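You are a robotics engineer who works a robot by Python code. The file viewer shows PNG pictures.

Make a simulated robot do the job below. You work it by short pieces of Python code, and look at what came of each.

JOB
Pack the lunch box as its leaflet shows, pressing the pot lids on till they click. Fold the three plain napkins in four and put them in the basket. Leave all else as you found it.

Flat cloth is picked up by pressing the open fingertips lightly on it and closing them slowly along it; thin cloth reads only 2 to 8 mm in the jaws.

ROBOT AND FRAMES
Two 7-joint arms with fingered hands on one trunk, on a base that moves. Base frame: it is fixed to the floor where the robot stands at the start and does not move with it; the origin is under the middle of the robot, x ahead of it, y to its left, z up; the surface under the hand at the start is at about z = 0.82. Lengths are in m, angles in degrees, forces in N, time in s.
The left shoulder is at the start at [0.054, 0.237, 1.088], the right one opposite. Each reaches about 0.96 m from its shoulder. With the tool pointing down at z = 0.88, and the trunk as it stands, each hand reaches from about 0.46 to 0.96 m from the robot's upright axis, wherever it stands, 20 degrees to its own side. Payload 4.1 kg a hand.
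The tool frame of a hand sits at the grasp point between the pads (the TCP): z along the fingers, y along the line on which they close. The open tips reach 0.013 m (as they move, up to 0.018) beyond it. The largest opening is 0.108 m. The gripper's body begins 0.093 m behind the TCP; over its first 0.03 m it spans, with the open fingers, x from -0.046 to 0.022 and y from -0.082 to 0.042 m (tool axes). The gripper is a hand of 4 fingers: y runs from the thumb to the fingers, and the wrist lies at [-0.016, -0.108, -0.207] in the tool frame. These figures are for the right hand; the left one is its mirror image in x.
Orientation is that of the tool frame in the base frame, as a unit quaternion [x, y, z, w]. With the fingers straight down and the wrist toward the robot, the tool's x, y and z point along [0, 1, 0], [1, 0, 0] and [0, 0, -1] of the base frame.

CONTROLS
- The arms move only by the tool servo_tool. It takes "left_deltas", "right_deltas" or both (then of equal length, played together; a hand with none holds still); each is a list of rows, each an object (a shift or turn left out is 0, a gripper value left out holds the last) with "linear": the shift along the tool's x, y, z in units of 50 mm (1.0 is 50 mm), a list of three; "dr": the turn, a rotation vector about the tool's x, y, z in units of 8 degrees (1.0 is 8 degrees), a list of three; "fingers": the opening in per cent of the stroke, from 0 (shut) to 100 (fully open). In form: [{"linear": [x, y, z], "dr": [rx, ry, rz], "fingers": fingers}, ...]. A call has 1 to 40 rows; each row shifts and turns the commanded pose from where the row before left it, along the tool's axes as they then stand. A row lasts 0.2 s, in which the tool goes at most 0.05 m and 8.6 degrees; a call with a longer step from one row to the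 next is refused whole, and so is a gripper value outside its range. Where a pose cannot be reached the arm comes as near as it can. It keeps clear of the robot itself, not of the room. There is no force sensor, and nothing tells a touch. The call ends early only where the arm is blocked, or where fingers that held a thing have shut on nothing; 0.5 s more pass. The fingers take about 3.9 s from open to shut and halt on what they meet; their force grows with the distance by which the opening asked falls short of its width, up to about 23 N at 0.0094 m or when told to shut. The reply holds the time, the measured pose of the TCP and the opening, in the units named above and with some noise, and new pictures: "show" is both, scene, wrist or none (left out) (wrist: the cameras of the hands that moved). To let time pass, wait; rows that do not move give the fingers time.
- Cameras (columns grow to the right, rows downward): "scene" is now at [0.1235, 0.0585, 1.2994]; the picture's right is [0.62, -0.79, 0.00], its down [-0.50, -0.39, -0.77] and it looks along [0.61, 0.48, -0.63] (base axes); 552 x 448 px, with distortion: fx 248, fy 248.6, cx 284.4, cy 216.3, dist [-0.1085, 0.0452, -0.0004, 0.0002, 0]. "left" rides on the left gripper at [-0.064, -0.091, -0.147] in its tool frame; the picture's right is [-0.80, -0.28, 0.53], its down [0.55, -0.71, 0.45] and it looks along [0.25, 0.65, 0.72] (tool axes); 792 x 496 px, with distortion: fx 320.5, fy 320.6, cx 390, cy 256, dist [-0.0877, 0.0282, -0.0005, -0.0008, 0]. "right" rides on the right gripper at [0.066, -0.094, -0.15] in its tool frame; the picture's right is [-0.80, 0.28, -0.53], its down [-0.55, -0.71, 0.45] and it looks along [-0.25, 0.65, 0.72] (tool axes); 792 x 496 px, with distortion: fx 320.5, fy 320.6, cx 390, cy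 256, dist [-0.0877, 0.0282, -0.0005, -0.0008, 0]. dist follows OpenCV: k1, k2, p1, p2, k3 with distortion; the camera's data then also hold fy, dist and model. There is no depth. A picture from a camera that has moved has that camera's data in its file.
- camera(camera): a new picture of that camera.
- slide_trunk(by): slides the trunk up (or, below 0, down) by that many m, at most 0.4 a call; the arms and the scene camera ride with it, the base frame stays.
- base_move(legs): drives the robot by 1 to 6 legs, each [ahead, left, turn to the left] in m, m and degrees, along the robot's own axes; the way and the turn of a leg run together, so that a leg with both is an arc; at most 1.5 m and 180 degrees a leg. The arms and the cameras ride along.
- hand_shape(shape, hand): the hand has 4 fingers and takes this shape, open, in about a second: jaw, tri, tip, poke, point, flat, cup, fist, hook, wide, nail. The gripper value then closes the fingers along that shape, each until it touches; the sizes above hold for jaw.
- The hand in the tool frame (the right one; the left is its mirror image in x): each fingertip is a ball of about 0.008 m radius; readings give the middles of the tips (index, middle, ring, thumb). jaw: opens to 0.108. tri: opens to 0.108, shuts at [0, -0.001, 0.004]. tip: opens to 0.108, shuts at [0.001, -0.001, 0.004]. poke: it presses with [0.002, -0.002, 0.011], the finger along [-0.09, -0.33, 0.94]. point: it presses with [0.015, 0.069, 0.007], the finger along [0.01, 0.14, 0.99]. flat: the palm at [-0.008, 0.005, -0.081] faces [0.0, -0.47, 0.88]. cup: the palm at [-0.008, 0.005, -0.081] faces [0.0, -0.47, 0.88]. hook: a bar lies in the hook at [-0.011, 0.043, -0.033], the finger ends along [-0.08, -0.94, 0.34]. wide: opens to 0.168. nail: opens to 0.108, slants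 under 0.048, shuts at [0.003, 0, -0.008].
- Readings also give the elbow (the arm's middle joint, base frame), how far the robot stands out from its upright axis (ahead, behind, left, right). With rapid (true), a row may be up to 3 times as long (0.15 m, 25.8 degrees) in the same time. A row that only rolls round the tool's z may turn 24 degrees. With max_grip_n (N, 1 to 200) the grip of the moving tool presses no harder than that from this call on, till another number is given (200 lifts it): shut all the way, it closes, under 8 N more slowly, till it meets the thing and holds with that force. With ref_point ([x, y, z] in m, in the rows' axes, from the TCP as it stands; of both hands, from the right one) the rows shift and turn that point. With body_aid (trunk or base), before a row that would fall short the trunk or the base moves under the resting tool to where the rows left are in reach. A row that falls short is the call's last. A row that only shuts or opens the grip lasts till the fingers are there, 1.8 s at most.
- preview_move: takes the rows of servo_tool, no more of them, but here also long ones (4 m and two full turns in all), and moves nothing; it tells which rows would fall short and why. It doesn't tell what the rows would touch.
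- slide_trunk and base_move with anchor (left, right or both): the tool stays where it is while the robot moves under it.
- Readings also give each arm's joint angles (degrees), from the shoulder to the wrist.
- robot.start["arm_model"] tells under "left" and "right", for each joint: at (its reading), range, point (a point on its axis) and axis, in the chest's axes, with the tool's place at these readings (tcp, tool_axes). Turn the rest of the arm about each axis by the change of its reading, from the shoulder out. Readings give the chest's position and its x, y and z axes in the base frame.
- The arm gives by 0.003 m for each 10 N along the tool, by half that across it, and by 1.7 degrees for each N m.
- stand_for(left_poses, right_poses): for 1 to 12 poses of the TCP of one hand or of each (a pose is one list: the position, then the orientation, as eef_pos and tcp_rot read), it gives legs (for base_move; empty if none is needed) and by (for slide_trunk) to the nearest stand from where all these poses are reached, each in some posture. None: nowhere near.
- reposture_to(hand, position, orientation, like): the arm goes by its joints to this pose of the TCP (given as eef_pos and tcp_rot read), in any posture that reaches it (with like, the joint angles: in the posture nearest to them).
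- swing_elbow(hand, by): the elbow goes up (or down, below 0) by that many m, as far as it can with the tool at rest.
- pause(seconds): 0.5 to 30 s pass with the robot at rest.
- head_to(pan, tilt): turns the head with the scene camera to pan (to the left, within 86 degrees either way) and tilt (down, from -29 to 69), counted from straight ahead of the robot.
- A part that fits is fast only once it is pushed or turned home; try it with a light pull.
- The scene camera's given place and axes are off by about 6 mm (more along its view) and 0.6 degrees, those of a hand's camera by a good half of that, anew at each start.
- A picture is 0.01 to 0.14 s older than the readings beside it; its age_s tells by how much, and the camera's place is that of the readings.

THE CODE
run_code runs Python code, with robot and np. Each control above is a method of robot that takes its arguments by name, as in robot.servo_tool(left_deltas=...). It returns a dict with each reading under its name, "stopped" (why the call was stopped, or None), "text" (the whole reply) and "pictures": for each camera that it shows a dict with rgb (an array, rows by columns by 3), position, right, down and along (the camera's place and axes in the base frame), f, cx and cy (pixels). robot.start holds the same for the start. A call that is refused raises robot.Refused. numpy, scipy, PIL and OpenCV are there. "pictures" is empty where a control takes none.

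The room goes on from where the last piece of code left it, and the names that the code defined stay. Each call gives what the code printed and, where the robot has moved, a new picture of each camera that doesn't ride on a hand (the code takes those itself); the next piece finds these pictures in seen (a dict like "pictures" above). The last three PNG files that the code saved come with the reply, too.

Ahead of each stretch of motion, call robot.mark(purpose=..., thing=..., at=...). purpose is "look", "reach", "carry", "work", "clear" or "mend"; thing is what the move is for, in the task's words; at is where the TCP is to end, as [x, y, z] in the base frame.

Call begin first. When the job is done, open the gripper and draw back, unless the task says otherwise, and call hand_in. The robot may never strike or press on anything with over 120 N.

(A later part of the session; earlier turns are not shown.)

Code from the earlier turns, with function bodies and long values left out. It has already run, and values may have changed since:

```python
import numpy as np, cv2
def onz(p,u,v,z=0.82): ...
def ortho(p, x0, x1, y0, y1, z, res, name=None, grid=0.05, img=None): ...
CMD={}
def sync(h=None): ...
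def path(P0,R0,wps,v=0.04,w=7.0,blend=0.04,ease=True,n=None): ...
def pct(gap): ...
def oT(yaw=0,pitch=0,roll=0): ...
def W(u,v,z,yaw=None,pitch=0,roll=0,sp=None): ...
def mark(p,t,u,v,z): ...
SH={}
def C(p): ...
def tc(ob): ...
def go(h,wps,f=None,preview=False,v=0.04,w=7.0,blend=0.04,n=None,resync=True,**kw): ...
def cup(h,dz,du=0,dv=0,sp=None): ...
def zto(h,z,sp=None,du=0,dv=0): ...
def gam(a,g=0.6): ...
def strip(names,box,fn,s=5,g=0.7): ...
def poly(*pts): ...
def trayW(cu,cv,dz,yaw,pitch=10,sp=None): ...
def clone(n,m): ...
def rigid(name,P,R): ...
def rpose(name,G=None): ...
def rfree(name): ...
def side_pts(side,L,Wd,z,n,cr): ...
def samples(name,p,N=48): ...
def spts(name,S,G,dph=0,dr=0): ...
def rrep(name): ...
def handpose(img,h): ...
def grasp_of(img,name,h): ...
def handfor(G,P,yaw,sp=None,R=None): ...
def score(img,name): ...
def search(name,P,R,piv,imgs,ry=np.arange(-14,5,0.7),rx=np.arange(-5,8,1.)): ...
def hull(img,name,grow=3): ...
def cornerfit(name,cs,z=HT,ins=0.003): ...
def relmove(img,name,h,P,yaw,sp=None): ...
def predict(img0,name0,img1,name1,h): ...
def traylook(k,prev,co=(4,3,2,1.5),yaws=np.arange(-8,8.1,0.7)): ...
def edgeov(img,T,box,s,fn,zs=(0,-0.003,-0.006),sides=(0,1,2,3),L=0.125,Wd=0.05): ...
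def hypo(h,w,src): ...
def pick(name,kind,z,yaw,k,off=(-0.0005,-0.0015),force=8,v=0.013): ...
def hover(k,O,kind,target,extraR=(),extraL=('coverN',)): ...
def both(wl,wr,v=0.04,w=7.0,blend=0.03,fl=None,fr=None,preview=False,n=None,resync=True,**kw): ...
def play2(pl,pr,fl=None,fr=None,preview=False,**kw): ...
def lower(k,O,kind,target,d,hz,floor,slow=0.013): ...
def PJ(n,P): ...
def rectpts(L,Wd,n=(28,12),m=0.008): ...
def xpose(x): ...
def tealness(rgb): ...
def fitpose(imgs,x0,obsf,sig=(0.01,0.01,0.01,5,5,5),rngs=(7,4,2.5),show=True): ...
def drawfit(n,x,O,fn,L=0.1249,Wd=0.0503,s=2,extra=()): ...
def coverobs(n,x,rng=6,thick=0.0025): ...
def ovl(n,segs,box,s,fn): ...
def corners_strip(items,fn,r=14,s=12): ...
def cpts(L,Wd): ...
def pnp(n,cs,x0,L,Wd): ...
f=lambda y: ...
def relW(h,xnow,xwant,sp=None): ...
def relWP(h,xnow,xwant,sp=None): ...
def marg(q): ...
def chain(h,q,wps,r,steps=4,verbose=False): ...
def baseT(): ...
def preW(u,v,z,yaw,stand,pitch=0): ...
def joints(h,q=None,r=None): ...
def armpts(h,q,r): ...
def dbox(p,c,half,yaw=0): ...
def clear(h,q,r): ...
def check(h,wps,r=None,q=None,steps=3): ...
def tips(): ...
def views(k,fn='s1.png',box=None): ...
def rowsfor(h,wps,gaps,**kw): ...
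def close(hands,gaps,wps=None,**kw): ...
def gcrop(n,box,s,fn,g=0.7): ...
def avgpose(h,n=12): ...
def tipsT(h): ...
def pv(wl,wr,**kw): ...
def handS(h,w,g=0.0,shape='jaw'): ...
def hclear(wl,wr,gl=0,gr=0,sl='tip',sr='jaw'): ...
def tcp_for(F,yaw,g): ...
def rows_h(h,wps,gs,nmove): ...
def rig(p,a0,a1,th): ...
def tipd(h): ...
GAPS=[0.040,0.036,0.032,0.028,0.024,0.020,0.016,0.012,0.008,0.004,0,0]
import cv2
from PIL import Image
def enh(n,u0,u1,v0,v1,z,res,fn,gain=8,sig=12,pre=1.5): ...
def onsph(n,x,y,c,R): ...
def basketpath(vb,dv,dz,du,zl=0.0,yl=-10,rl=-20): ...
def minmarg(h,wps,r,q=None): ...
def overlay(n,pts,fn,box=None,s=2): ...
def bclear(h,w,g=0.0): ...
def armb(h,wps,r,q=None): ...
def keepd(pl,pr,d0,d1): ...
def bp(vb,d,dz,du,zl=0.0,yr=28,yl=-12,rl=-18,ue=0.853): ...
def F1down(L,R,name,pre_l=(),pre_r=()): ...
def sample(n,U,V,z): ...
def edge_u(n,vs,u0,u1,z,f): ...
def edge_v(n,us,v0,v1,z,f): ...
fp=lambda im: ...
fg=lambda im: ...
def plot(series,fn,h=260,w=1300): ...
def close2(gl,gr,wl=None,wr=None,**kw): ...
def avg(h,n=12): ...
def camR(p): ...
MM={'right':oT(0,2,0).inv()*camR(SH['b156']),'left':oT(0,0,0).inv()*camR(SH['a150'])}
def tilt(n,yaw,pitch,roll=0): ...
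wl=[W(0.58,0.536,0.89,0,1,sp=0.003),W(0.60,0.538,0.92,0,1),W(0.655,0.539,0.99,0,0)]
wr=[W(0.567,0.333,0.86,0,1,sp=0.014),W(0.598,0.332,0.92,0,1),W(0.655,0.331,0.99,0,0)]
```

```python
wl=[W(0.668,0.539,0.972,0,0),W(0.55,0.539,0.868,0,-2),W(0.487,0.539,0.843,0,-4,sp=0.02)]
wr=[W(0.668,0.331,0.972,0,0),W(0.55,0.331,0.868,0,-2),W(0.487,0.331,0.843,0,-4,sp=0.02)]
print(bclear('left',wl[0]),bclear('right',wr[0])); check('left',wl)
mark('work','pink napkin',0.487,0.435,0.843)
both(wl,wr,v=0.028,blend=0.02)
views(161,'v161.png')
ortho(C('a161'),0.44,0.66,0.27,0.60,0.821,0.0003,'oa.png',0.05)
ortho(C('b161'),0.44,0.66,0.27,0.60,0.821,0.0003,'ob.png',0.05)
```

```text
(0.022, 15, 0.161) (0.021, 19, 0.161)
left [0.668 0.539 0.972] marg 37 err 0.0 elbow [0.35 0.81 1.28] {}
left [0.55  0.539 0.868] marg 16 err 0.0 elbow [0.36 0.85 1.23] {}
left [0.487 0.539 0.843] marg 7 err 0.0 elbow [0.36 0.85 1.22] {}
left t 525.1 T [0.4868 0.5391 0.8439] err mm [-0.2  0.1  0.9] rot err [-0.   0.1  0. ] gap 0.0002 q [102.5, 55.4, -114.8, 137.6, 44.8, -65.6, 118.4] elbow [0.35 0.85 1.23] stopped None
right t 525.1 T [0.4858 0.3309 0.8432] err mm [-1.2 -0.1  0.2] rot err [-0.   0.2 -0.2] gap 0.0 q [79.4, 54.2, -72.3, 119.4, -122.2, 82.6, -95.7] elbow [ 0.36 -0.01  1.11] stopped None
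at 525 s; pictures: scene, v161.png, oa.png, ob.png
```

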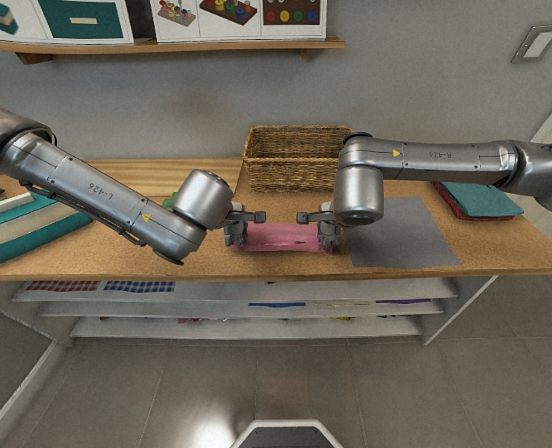

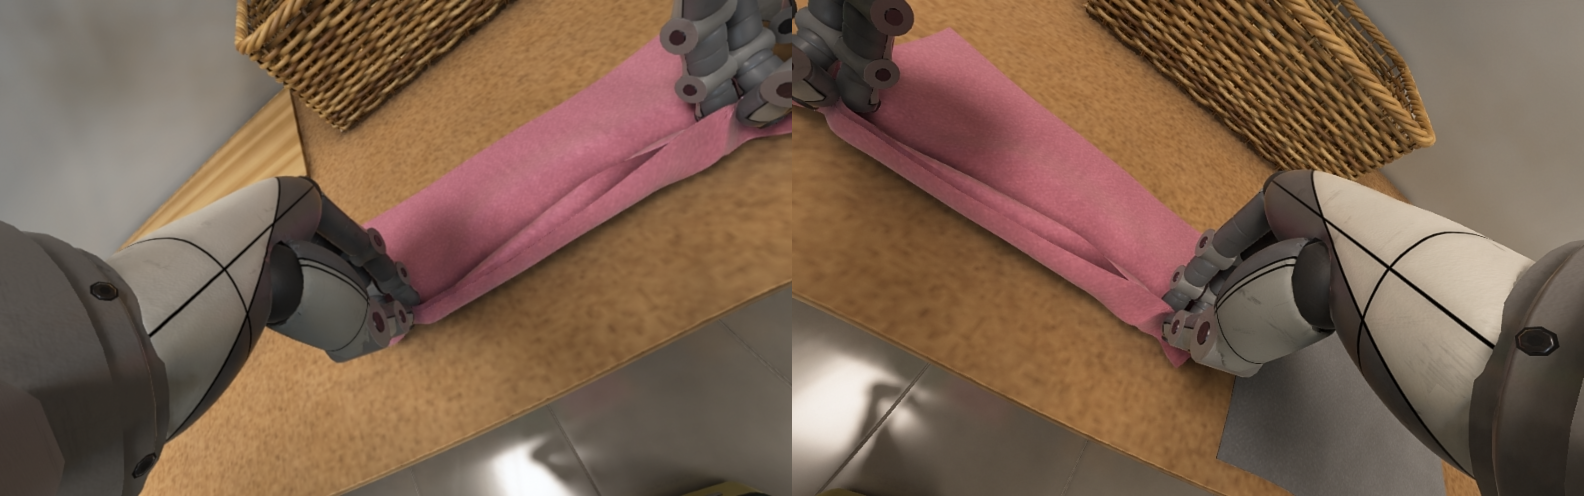

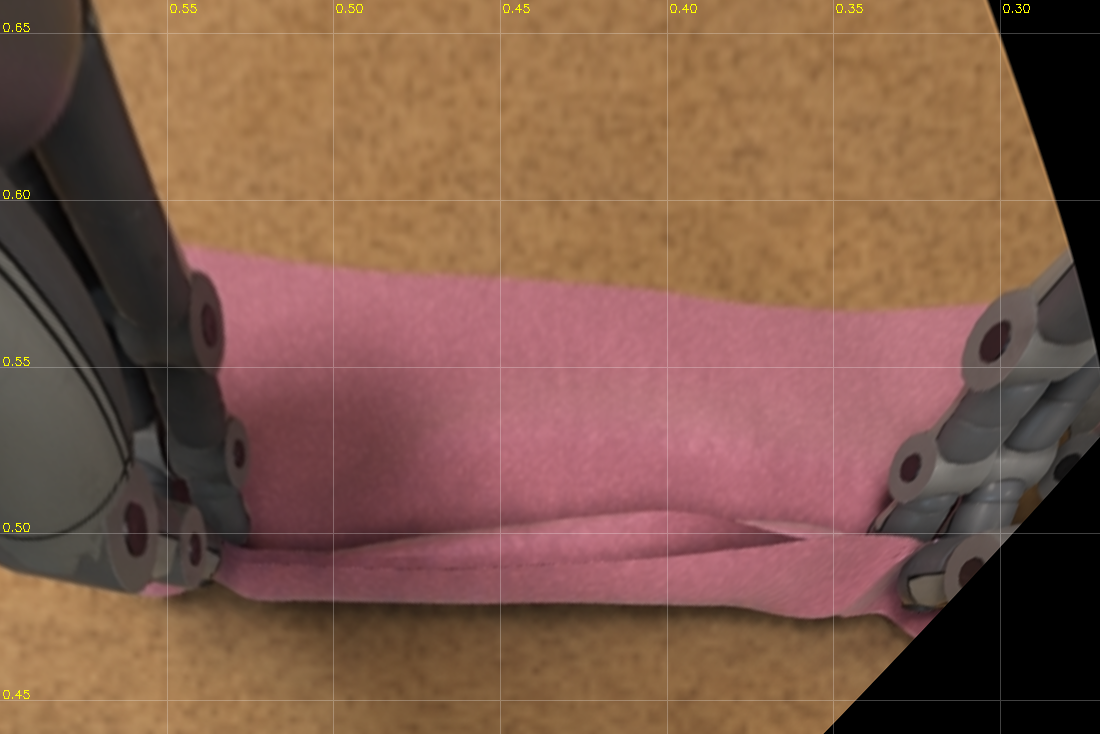

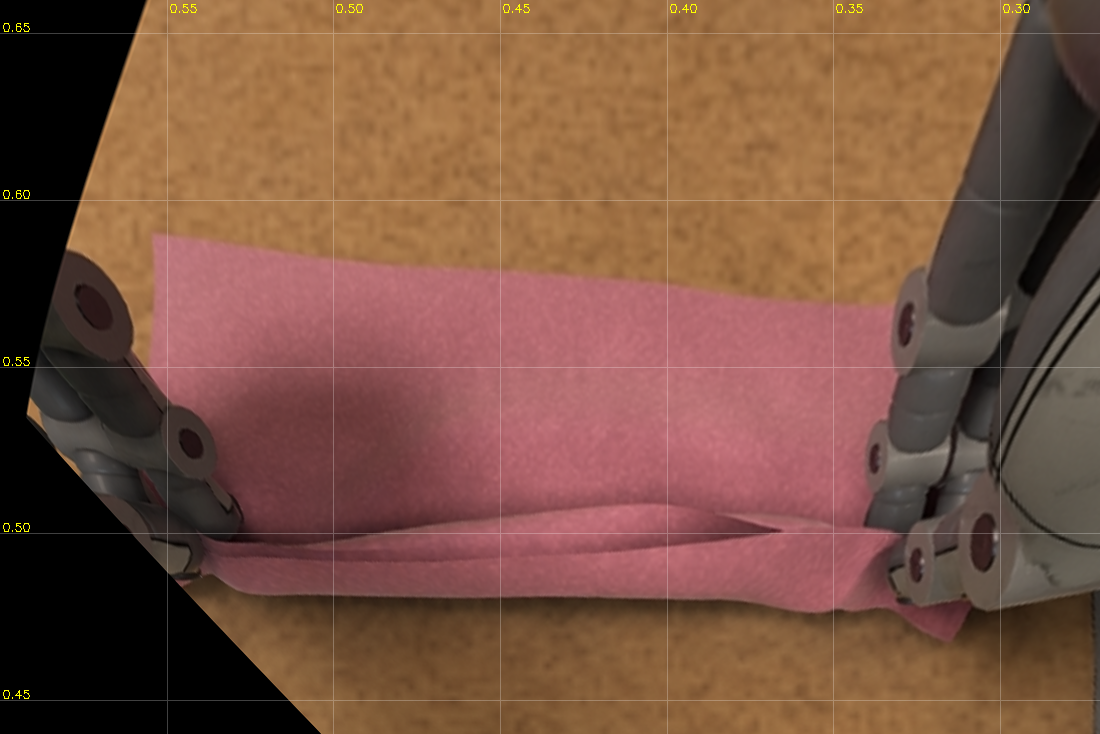

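```python
vm=0.431
def toG2(name,uf,vm,vl,vr,ul):
    mark('reach',name,uf+0.05,vm,0.88)
    close(['left','right'],[0.012,0.028],wps={'left':[cup('left',0.002,-0.008)],'right':[cup('right',0.002,-0.008)]})
    wl=[W(uf-0.004,vl+0.002,0.88,-3,-4),W(ul-0.03,vl-0.01,0.90,-42,0,-8),W(ul,vm+0.04,0.895,-72,0,-18),W(ul,vm+0.004,0.885,-80,0,-22)]
    wr=[W(uf-0.006,vr,0.88,-2,-4),W(uf-0.012,vr+0.025,0.895,-12,-2),W(uf-0.008,vm-0.03,0.89,-26,0),W(uf-0.003,vm-0.002,0.878,-32,1)]
    check('left',wl);check('right',wr)
    sync();pl=path(*CMD['left'],wl,n=16);pr=path(*CMD['right'],wr,n=16)
    hc=[hclear(a,b,0.06,0.044,'jaw','jaw')[0] for a,b in zip(pl,pr)];bc=[bclear('left',a,0.06)[0] for a in pl];print(hc,bc);assert min(hc)>0.01 and min(bc)>0.012
    play2(pl,pr,pct(0.06),pct(0.044))
toG2('pink napkin',0.487,vm,0.539,0.331,0.59)
views(162,'v162.png')
ortho(C('a162'),0.43,0.63,0.27,0.60,0.821,0.0003,'oa.png',0.05)
ortho(C('b162'),0.43,0.63,0.27,0.60,0.821,0.0003,'ob.png',0.05)
```

```text
left t 526.0 T [0.4788 0.5392 0.8458] err mm [-0.2  0.2  0.8] rot err [-0.   0.1  0. ] gap 0.0248 q [103.5, 55.4, -115.7, 139.0, 44.5, -65.9, 119.7] elbow [0.35 0.85 1.23] stopped None
right t 526.0 T [0.478  0.3313 0.8454] err mm [-1.   0.3  0.4] rot err [-0.1  0.3 -0.2] gap 0.0242 q [79.5, 54.3, -72.2, 120.7, -122.0, 83.4, -94.7] elbow [ 0.36 -0.01  1.11] stopped None
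left [0.483 0.541 0.88 ] marg 5 err 0.0 elbow [0.34 0.86 1.25] {}
left [0.56  0.529 0.9  ] marg 21 err 0.0 elbow [0.32 0.86 1.29] {}
left [0.59  0.471 0.895] marg 35 err 0.0 elbow [0.39 0.83 1.16] {'basket': np.float64(0.078)}
left [0.59  0.435 0.885] marg 31 err 0.0 elbow [0.41 0.78 1.13] {'basket': np.float64(0.052)}
right [0.481 0.331 0.88 ] marg 24 err 0.0 elbow [ 0.36 -0.01  1.13] {}
right [0.475 0.356 0.895] marg 19 err 0.0 elbow [0.39 0.03 1.14] {}
right [0.479 0.401 0.89 ] marg 8 err 0.0 elbow [0.41 0.11 1.13] {}
right [0.484 0.429 0.878] marg 5 err 0.0 elbow [0.42 0.15 1.12] {}
[0.027, 0.035, 0.044, 0.049, 0.052, 0.057, 0.062, 0.065, 0.067, 0.069, 0.07, 0.07, 0.058, 0.049, 0.041, 0.041] [0.155, 0.146, 0.129, 0.115, 0.102, 0.09, 0.079, 0.069, 0.062, 0.056, 0.051, 0.048, 0.041, 0.035, 0.032, 0.029]
left t 530.3 T [0.5909 0.4345 0.8848] err mm [ 0.9 -0.5 -0.2] rot err [-0.   0.3  0.2] gap 0.0591 q [90.7, 39.8, -82.5, 78.1, 135.8, -59.7, -29.1] elbow [0.41 0.78 1.15] stopped None
right t 530.3 T [0.4839 0.4291 0.878 ] err mm [-0.1  0.1  0. ] rot err [-0.   0.1  0.1] gap 0.042 q [97.9, 31.5, -83.3, 106.1, -112.3, 101.1, -55.3] elbow [0.41 0.16 1.18] stopped None
at 530 s; pictures: scene, v162.png, oa.png, ob.png
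```

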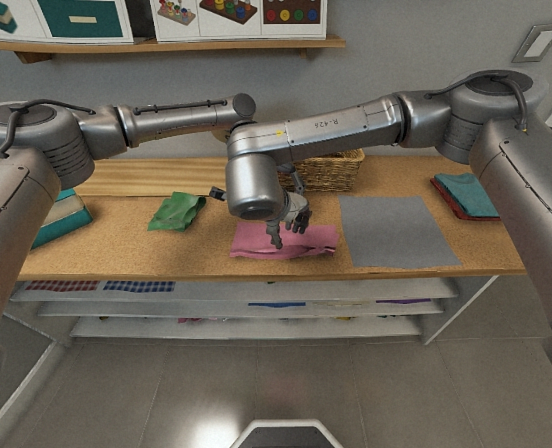

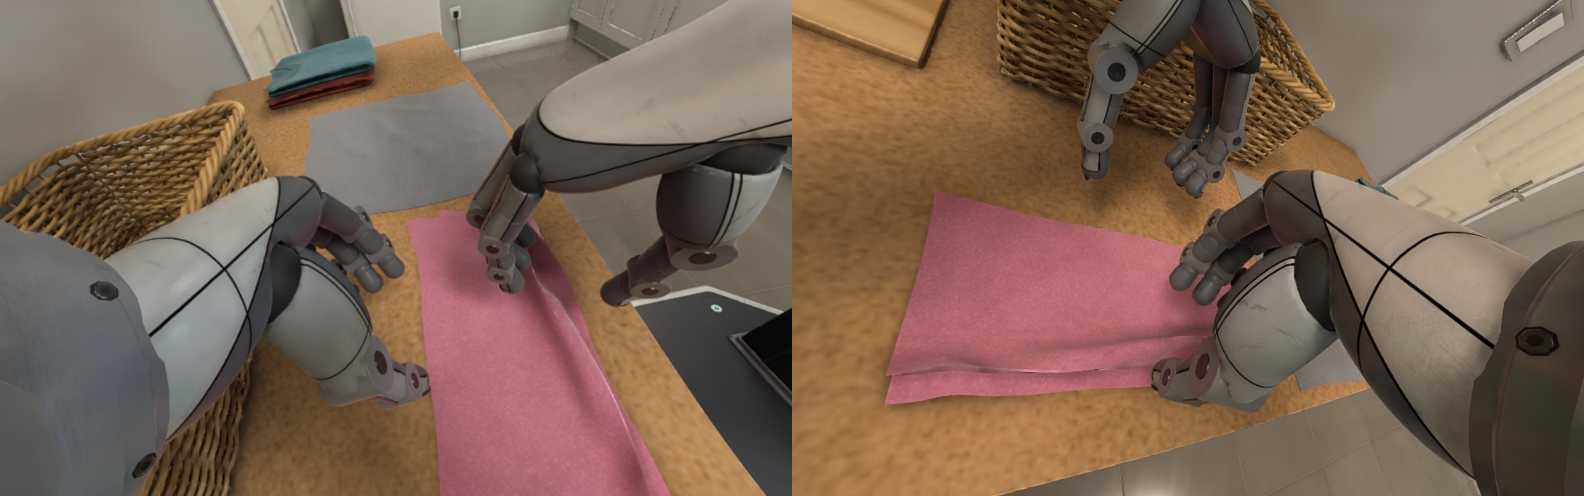

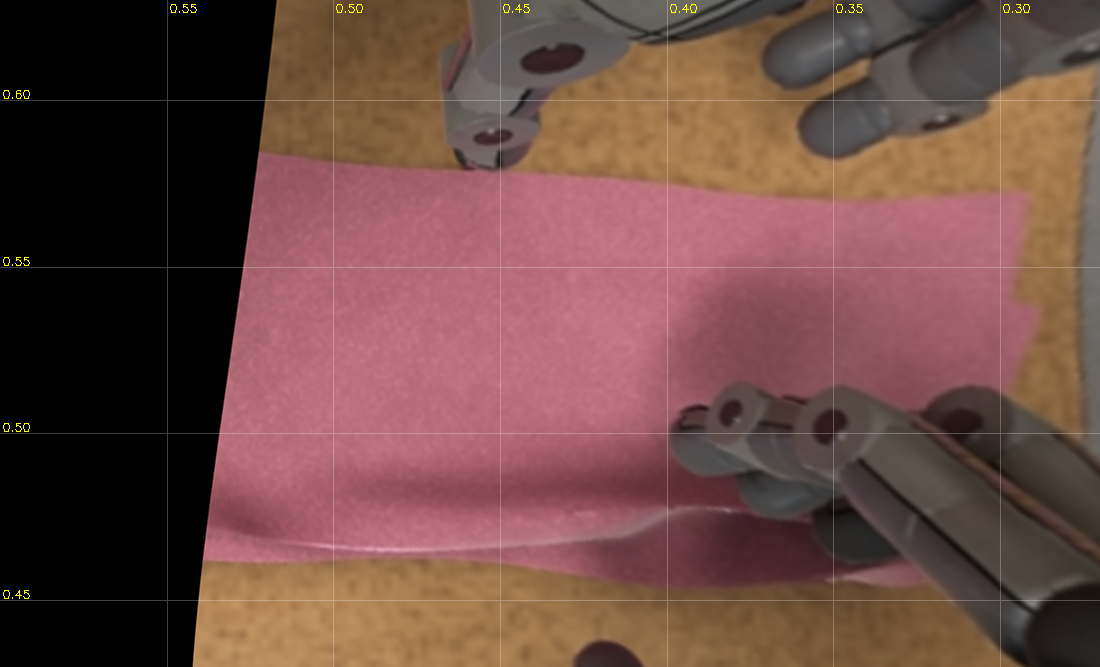

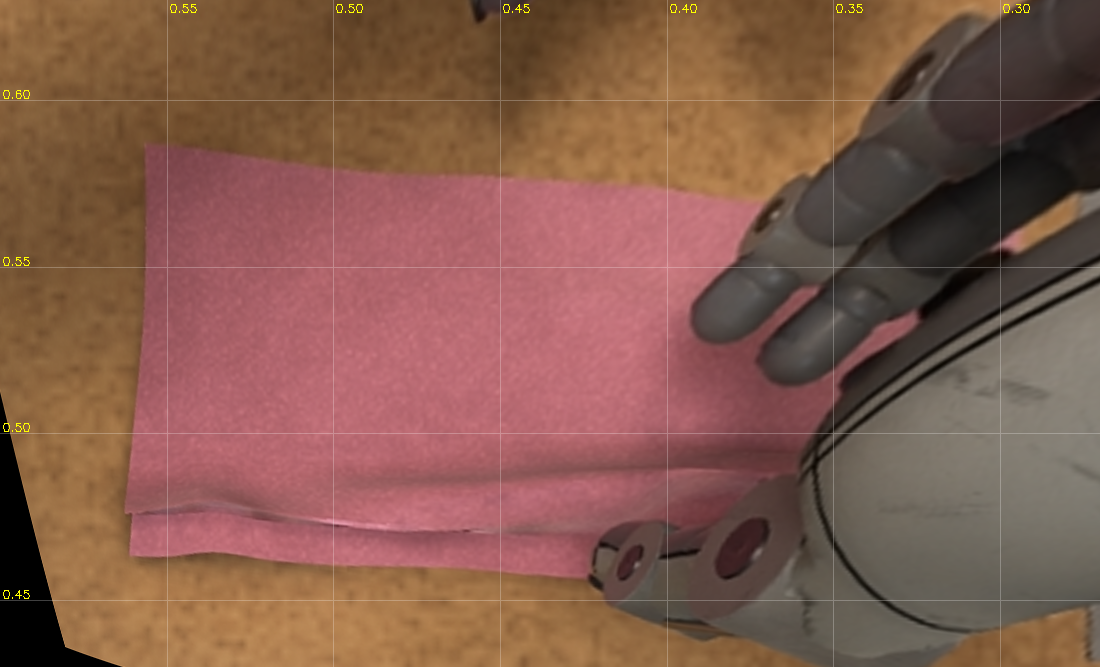

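```python
gcrop('b160',(280,290,430,430),6,'c1.png',1.0)
gcrop('a162',(390,190,620,340),5,'c2.png',1.0)
gcrop('s162',(220,210,350,270),9,'c3.png',1.0)
tc([('s160',334.6,189.7),('b160',358,411)]);tc([('s160',332.6,194.3),('b160',353,407)])
tc([('s160',241.2,196.5),('a160',457,376)]);tc([('s160',237,195),('a160',445,378)]);tc([('s160',272,198.5),('a160',566,344),('b160',138,306)]);tc([('s160',308,191.5),('b160',283,353),('a160',690,241)])
```

```text
[0.6304 0.2901 0.8927] [array([ 0.2, -0.1]), array([-0.6, -0.2])]
[0.6362 0.29   0.8738] [array([ 1. , -0.4]), array([-3.5, -1. ])]
[0.6476 0.5516 0.86  ] [array([-0.8, -0.2]), array([ 2.5, -1. ])]
[0.6499 0.5625 0.8635] [array([-0.5, -0.1]), array([ 1.6, -0.6])]
[0.6283 0.4622 0.8671] [array([-0.5, -0.3]), array([-1.8, -0.4]), array([1.6, 3.7])]
[0.6442 0.3577 0.881 ] [array([ 1.2, -1.2]), array([1.1, 4.1]), array([-9. ,  5.6])]
at 530 s; pictures: c1.png, c2.png, c3.png
```

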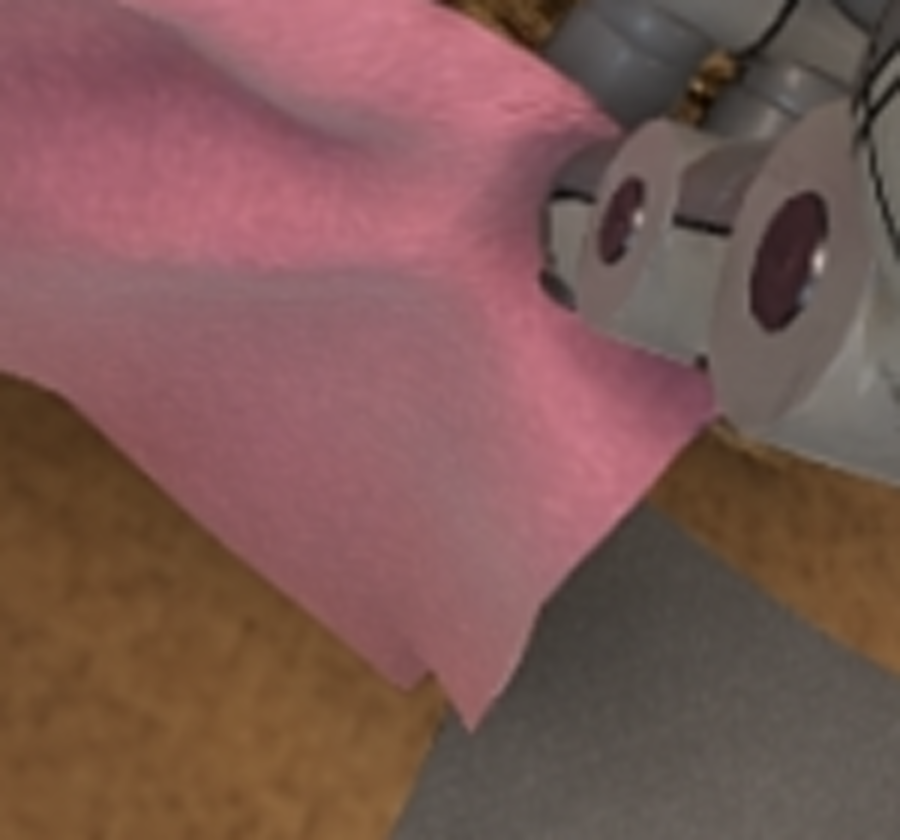

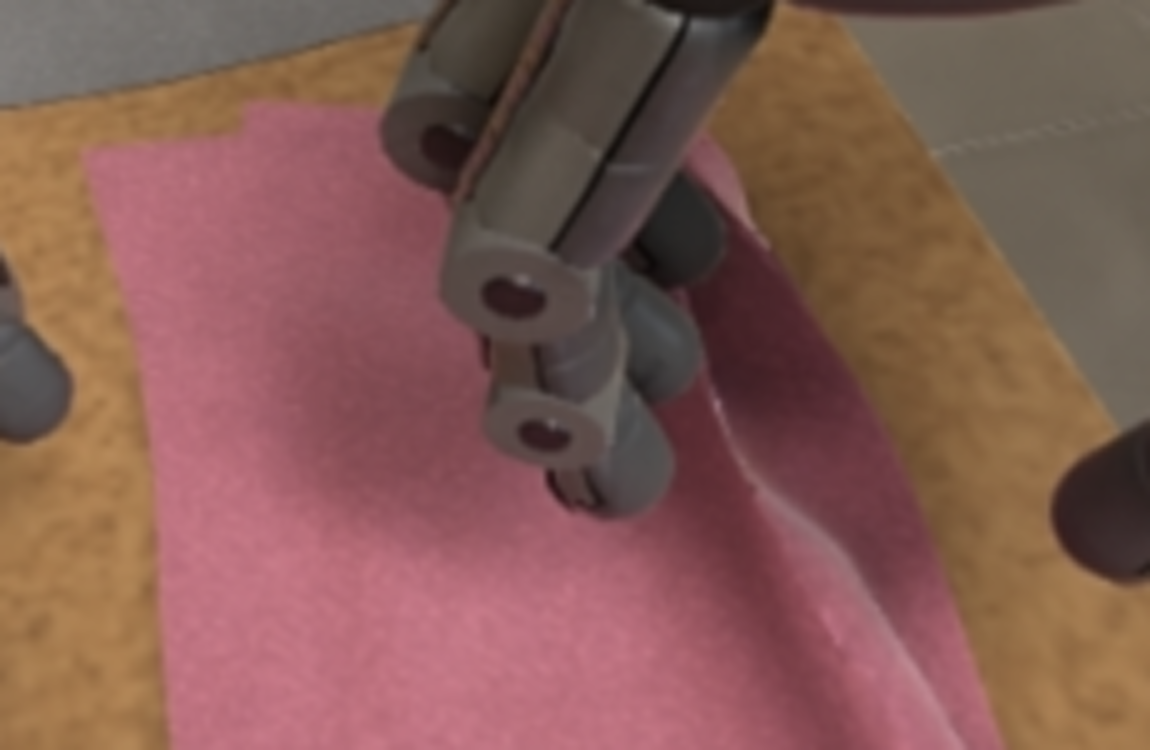

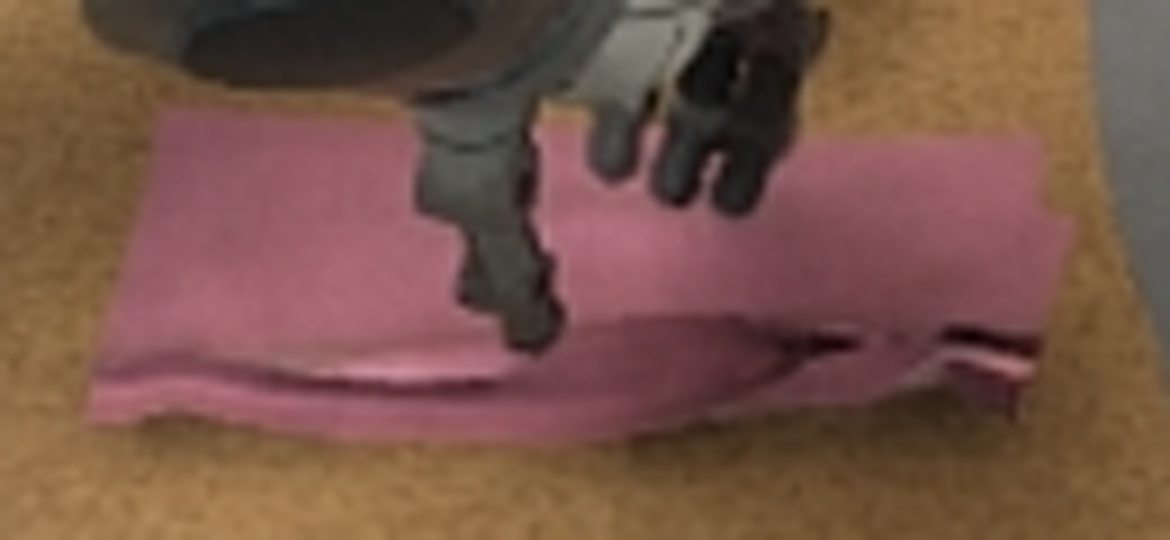

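```python
import inspect
print(GAPS)
views(163,'s1.png')
Image.fromarray(cv2.resize(SH['s163']['rgb'],None,fx=2,fy=2,interpolation=cv2.INTER_CUBIC)).save('s2.png')
```

```text
[0.04, 0.036, 0.032, 0.028, 0.024, 0.02, 0.016, 0.012, 0.008, 0.004, 0, 0]
at 530 s; pictures: s1.png, s2.png
```

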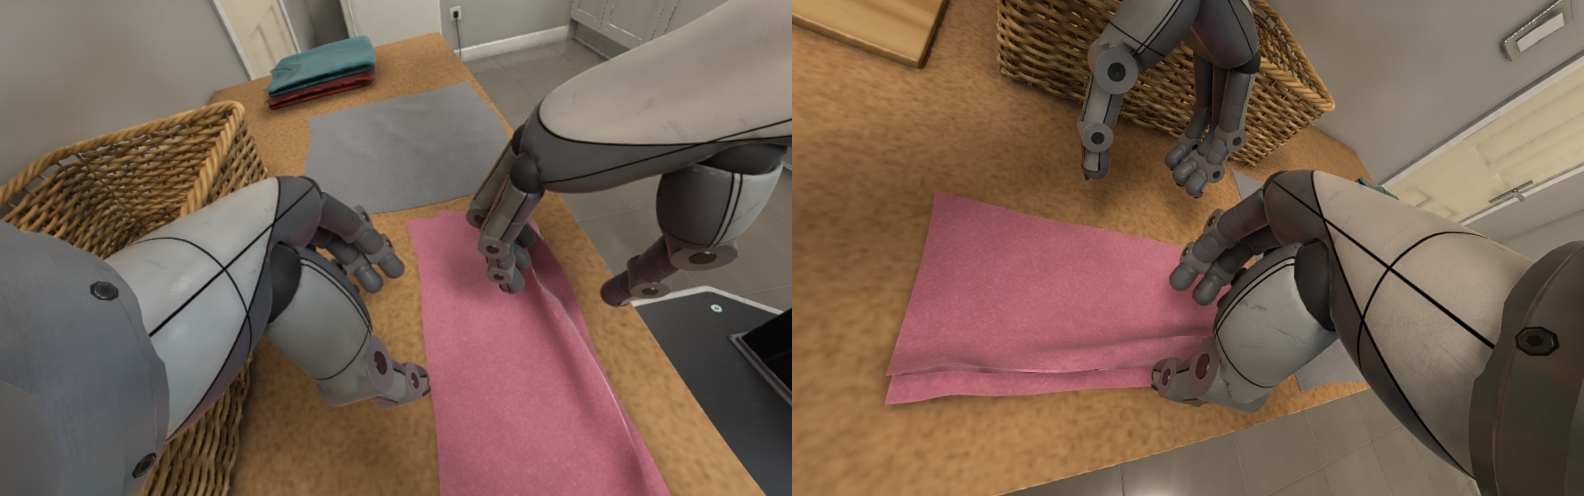

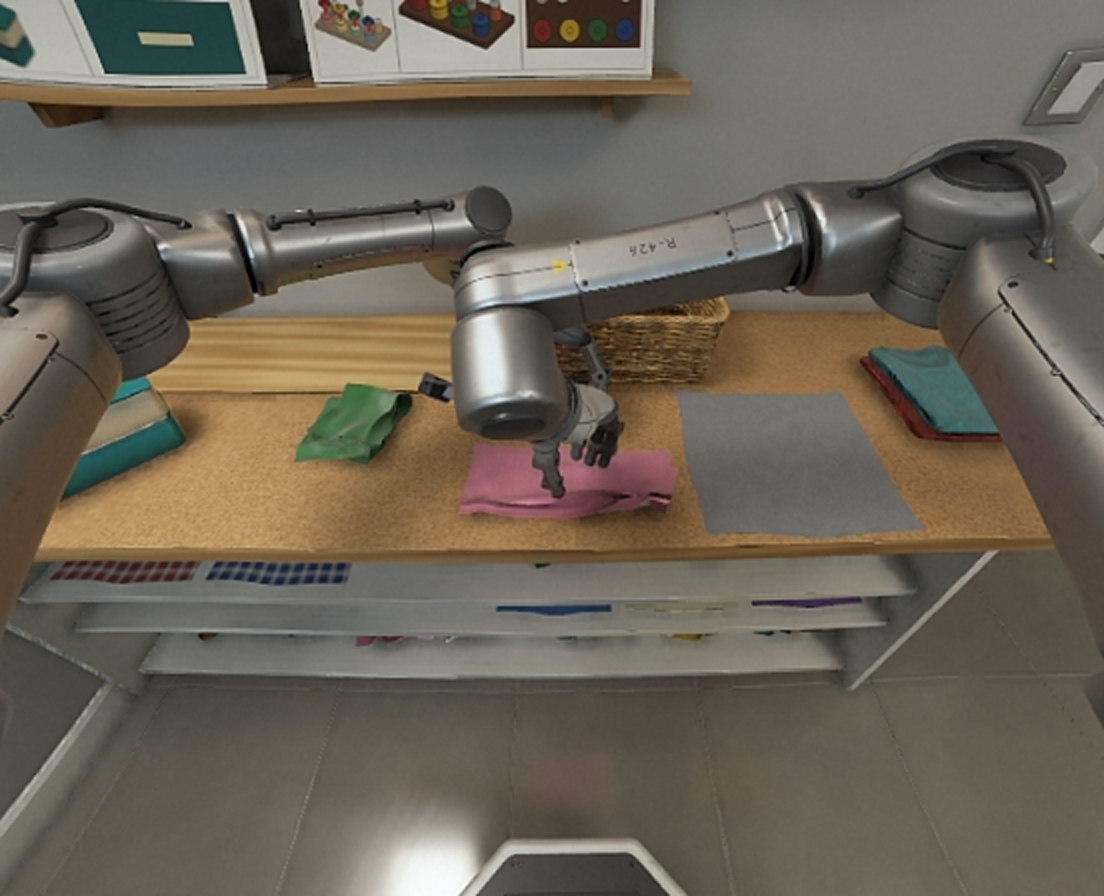

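```python
mark('reach','pink napkin',0.474,0.429,0.8325)
wr=[W(0.476,0.429,0.858,-33,1.5),W(0.474,0.429,0.845,-33,1.5,sp=0.012),W(0.474,0.429,0.8325,-33,1.5,sp=0.005)]
sync()
print([hclear(CMD['left'],w,0.06,0.048,'jaw','jaw') for w in wr])
go('right',wr,f=pct(0.048),v=0.02)
print(tipsT('right'))
views(164,'s1.png')
gcrop('a164',(380,150,700,420),3,'s2.png')
```

```text
[(0.044, 16, 14), (0.046, 16, 14), (0.049, 16, 14)]
right t 531.8 T [0.4743 0.4284 0.8341] err mm [ 0.3 -0.6  1.6] rot err [ 0.2 -0.3 -0.3] gap 0.0467 q [97.3, 28.5, -89.4, 106.6, -114.1, 98.1, -48.6] elbow [0.42 0.17 1.17] stopped None
[[0.5058 0.418  0.8308]
 [0.4954 0.4021 0.831 ]
 [0.486  0.3879 0.8344]
 [0.4464 0.4431 0.8304]]
at 532 s; pictures: scene, s1.png, s2.png
```

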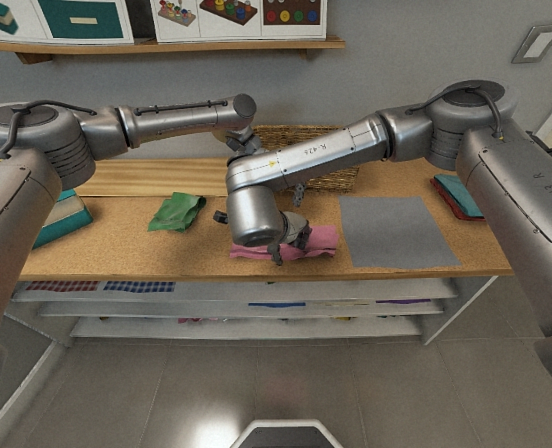

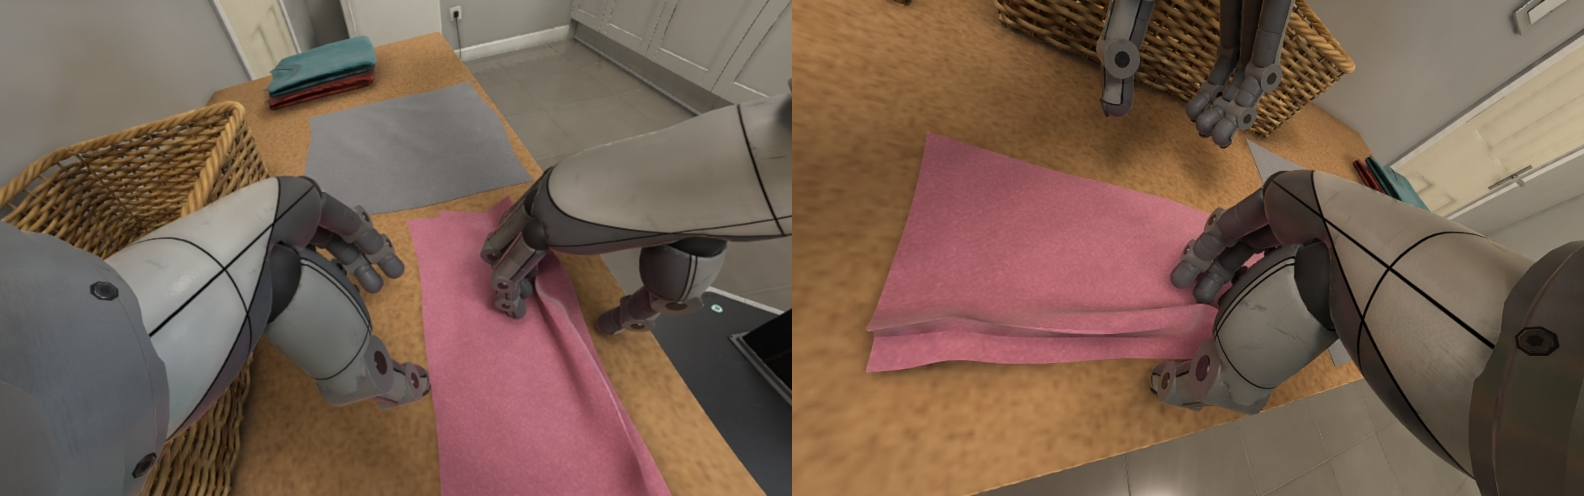

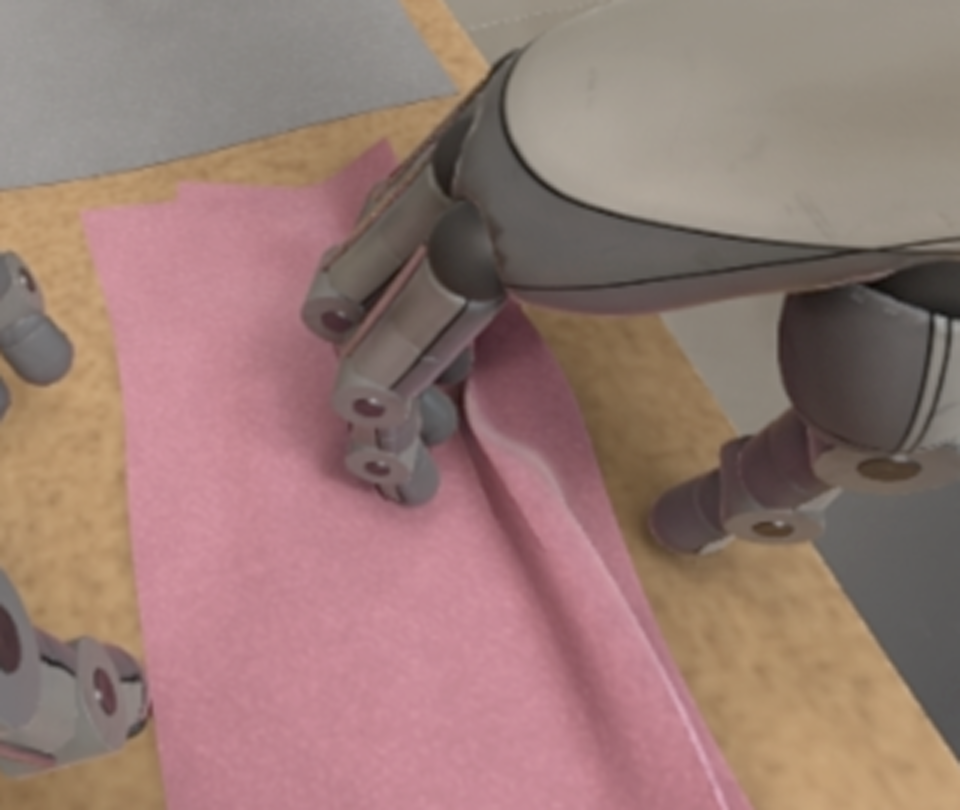

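```python
mark('work','pink napkin',0.474,0.429,0.833)
close(['right'],[0.044,0.04,0.036,0.032,0.028,0.024,0.02,0.016,0.012,0.008,0.004,0,0])
print(tipd('right'))
views(165,'s1.png')
gcrop('a165',(380,150,700,420),3,'s2.png')
```

```text
right t 535.5 T [0.4741 0.428  0.8326] err mm [ 0.1 -1.   0.1] rot err [ 0.1 -0.3 -0.3] gap 0.009 q [97.2, 28.4, -89.6, 106.7, -114.3, 98.2, -48.4] elbow [0.42 0.17 1.16] stopped None
(array([[0.4875, 0.4289, 0.8299],
       [0.4792, 0.4127, 0.8299],
       [0.4659, 0.4012, 0.8331],
       [0.4738, 0.431 , 0.8333]]), array([0.0143, 0.0194]))
at 535 s; pictures: scene, s1.png, s2.png
```

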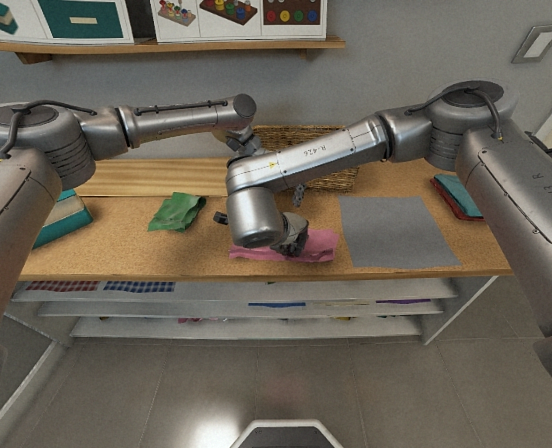

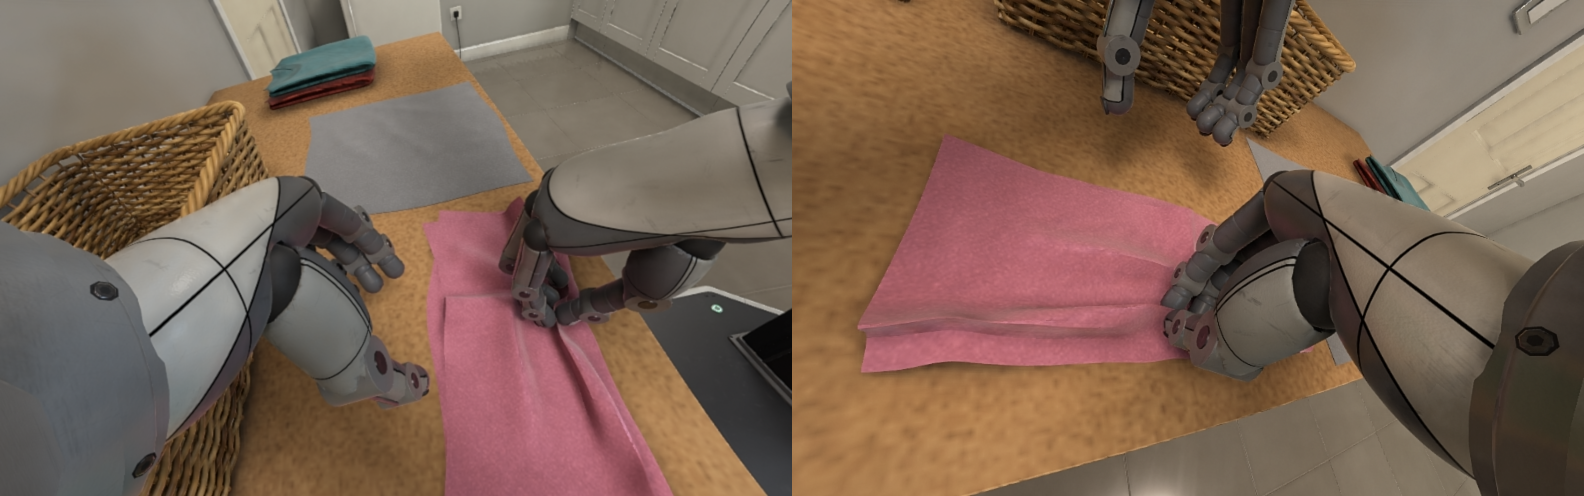

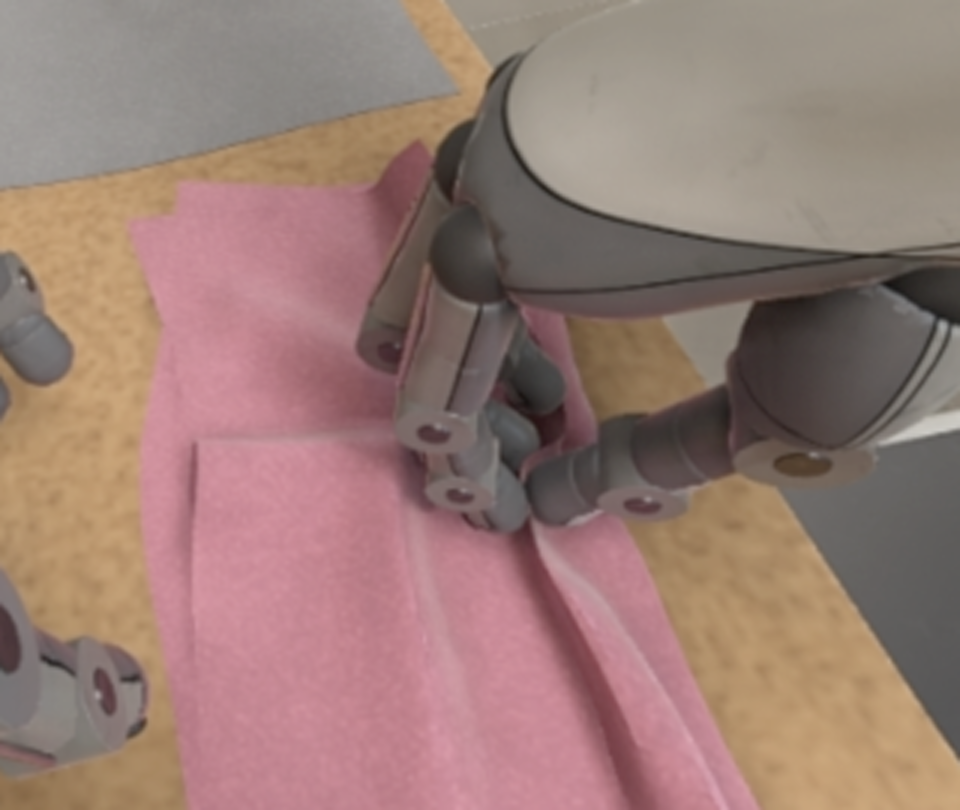

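```python
ortho(C('a165'),0.42,0.62,0.26,0.60,0.822,0.0004,'s1.png',0.02)
ortho(C('b165'),0.42,0.62,0.26,0.60,0.822,0.0004,'s2.png',0.02)
gcrop('b165',(40,200,460,400),3,'s3.png')
```

```text
at 535 s; pictures: s1.png, s2.png, s3.png
```

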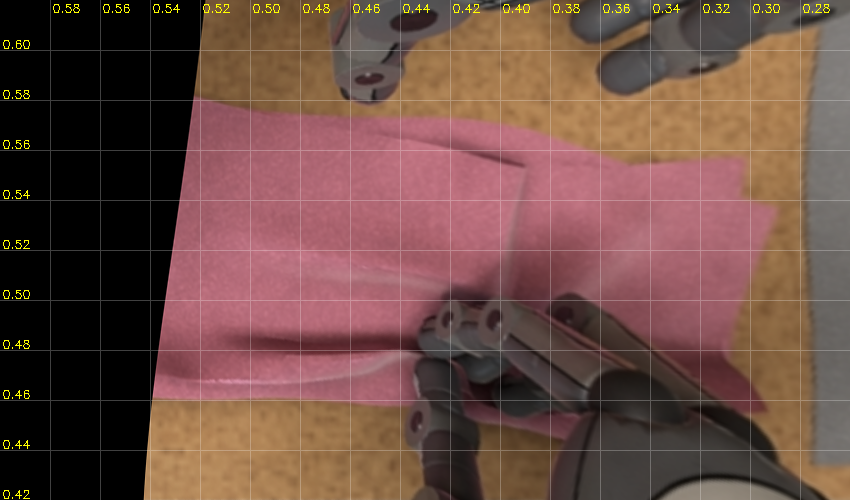

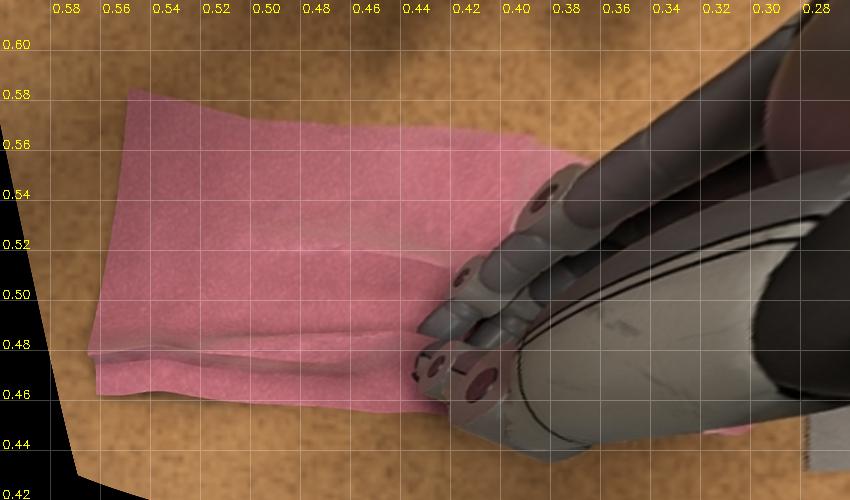

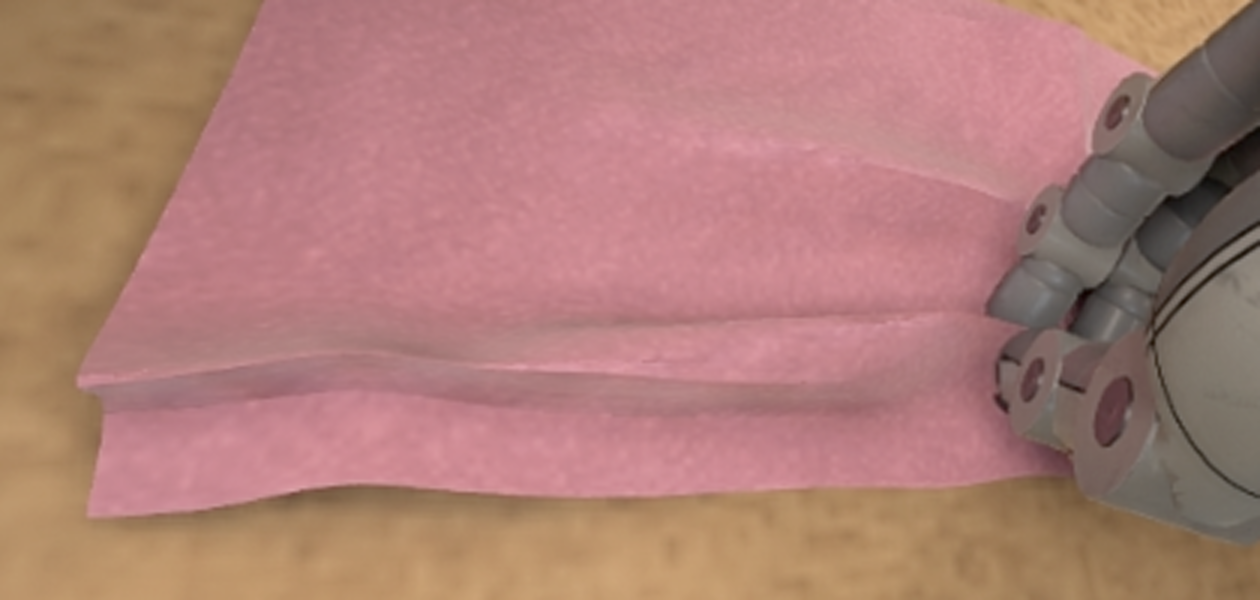

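```python
mark('mend','pink napkin',0.476,0.428,0.8328)
close(['right'],[0.012,0.016,0.02,0.024,0.028,0.032,0.036,0.04,0.044,0.048],wps={'right':[W(0.476,0.428,0.8328,-33,0.5)]})
print(tipd('right'))
views(166,'s1.png')
gcrop('a166',(380,150,700,420),3,'s2.png')
ortho(C('a166'),0.42,0.62,0.26,0.60,0.822,0.0004,'s3.png',0.02);
```

```text
right t 538.0 T [0.476  0.427  0.8332] err mm [-0.  -1.   0.4] rot err [ 0.1 -0.6 -0.3] gap 0.0522 q [97.0, 29.1, -89.3, 106.5, -113.9, 97.5, -49.2] elbow [0.42 0.17 1.16] stopped None
(array([[0.5056, 0.4169, 0.8298],
       [0.4987, 0.4013, 0.8295],
       [0.488 , 0.3869, 0.8336],
       [0.4451, 0.4438, 0.8311]]), array([0.0662, 0.0684]))
at 538 s; pictures: scene, s1.png, s2.png, s3.png
```

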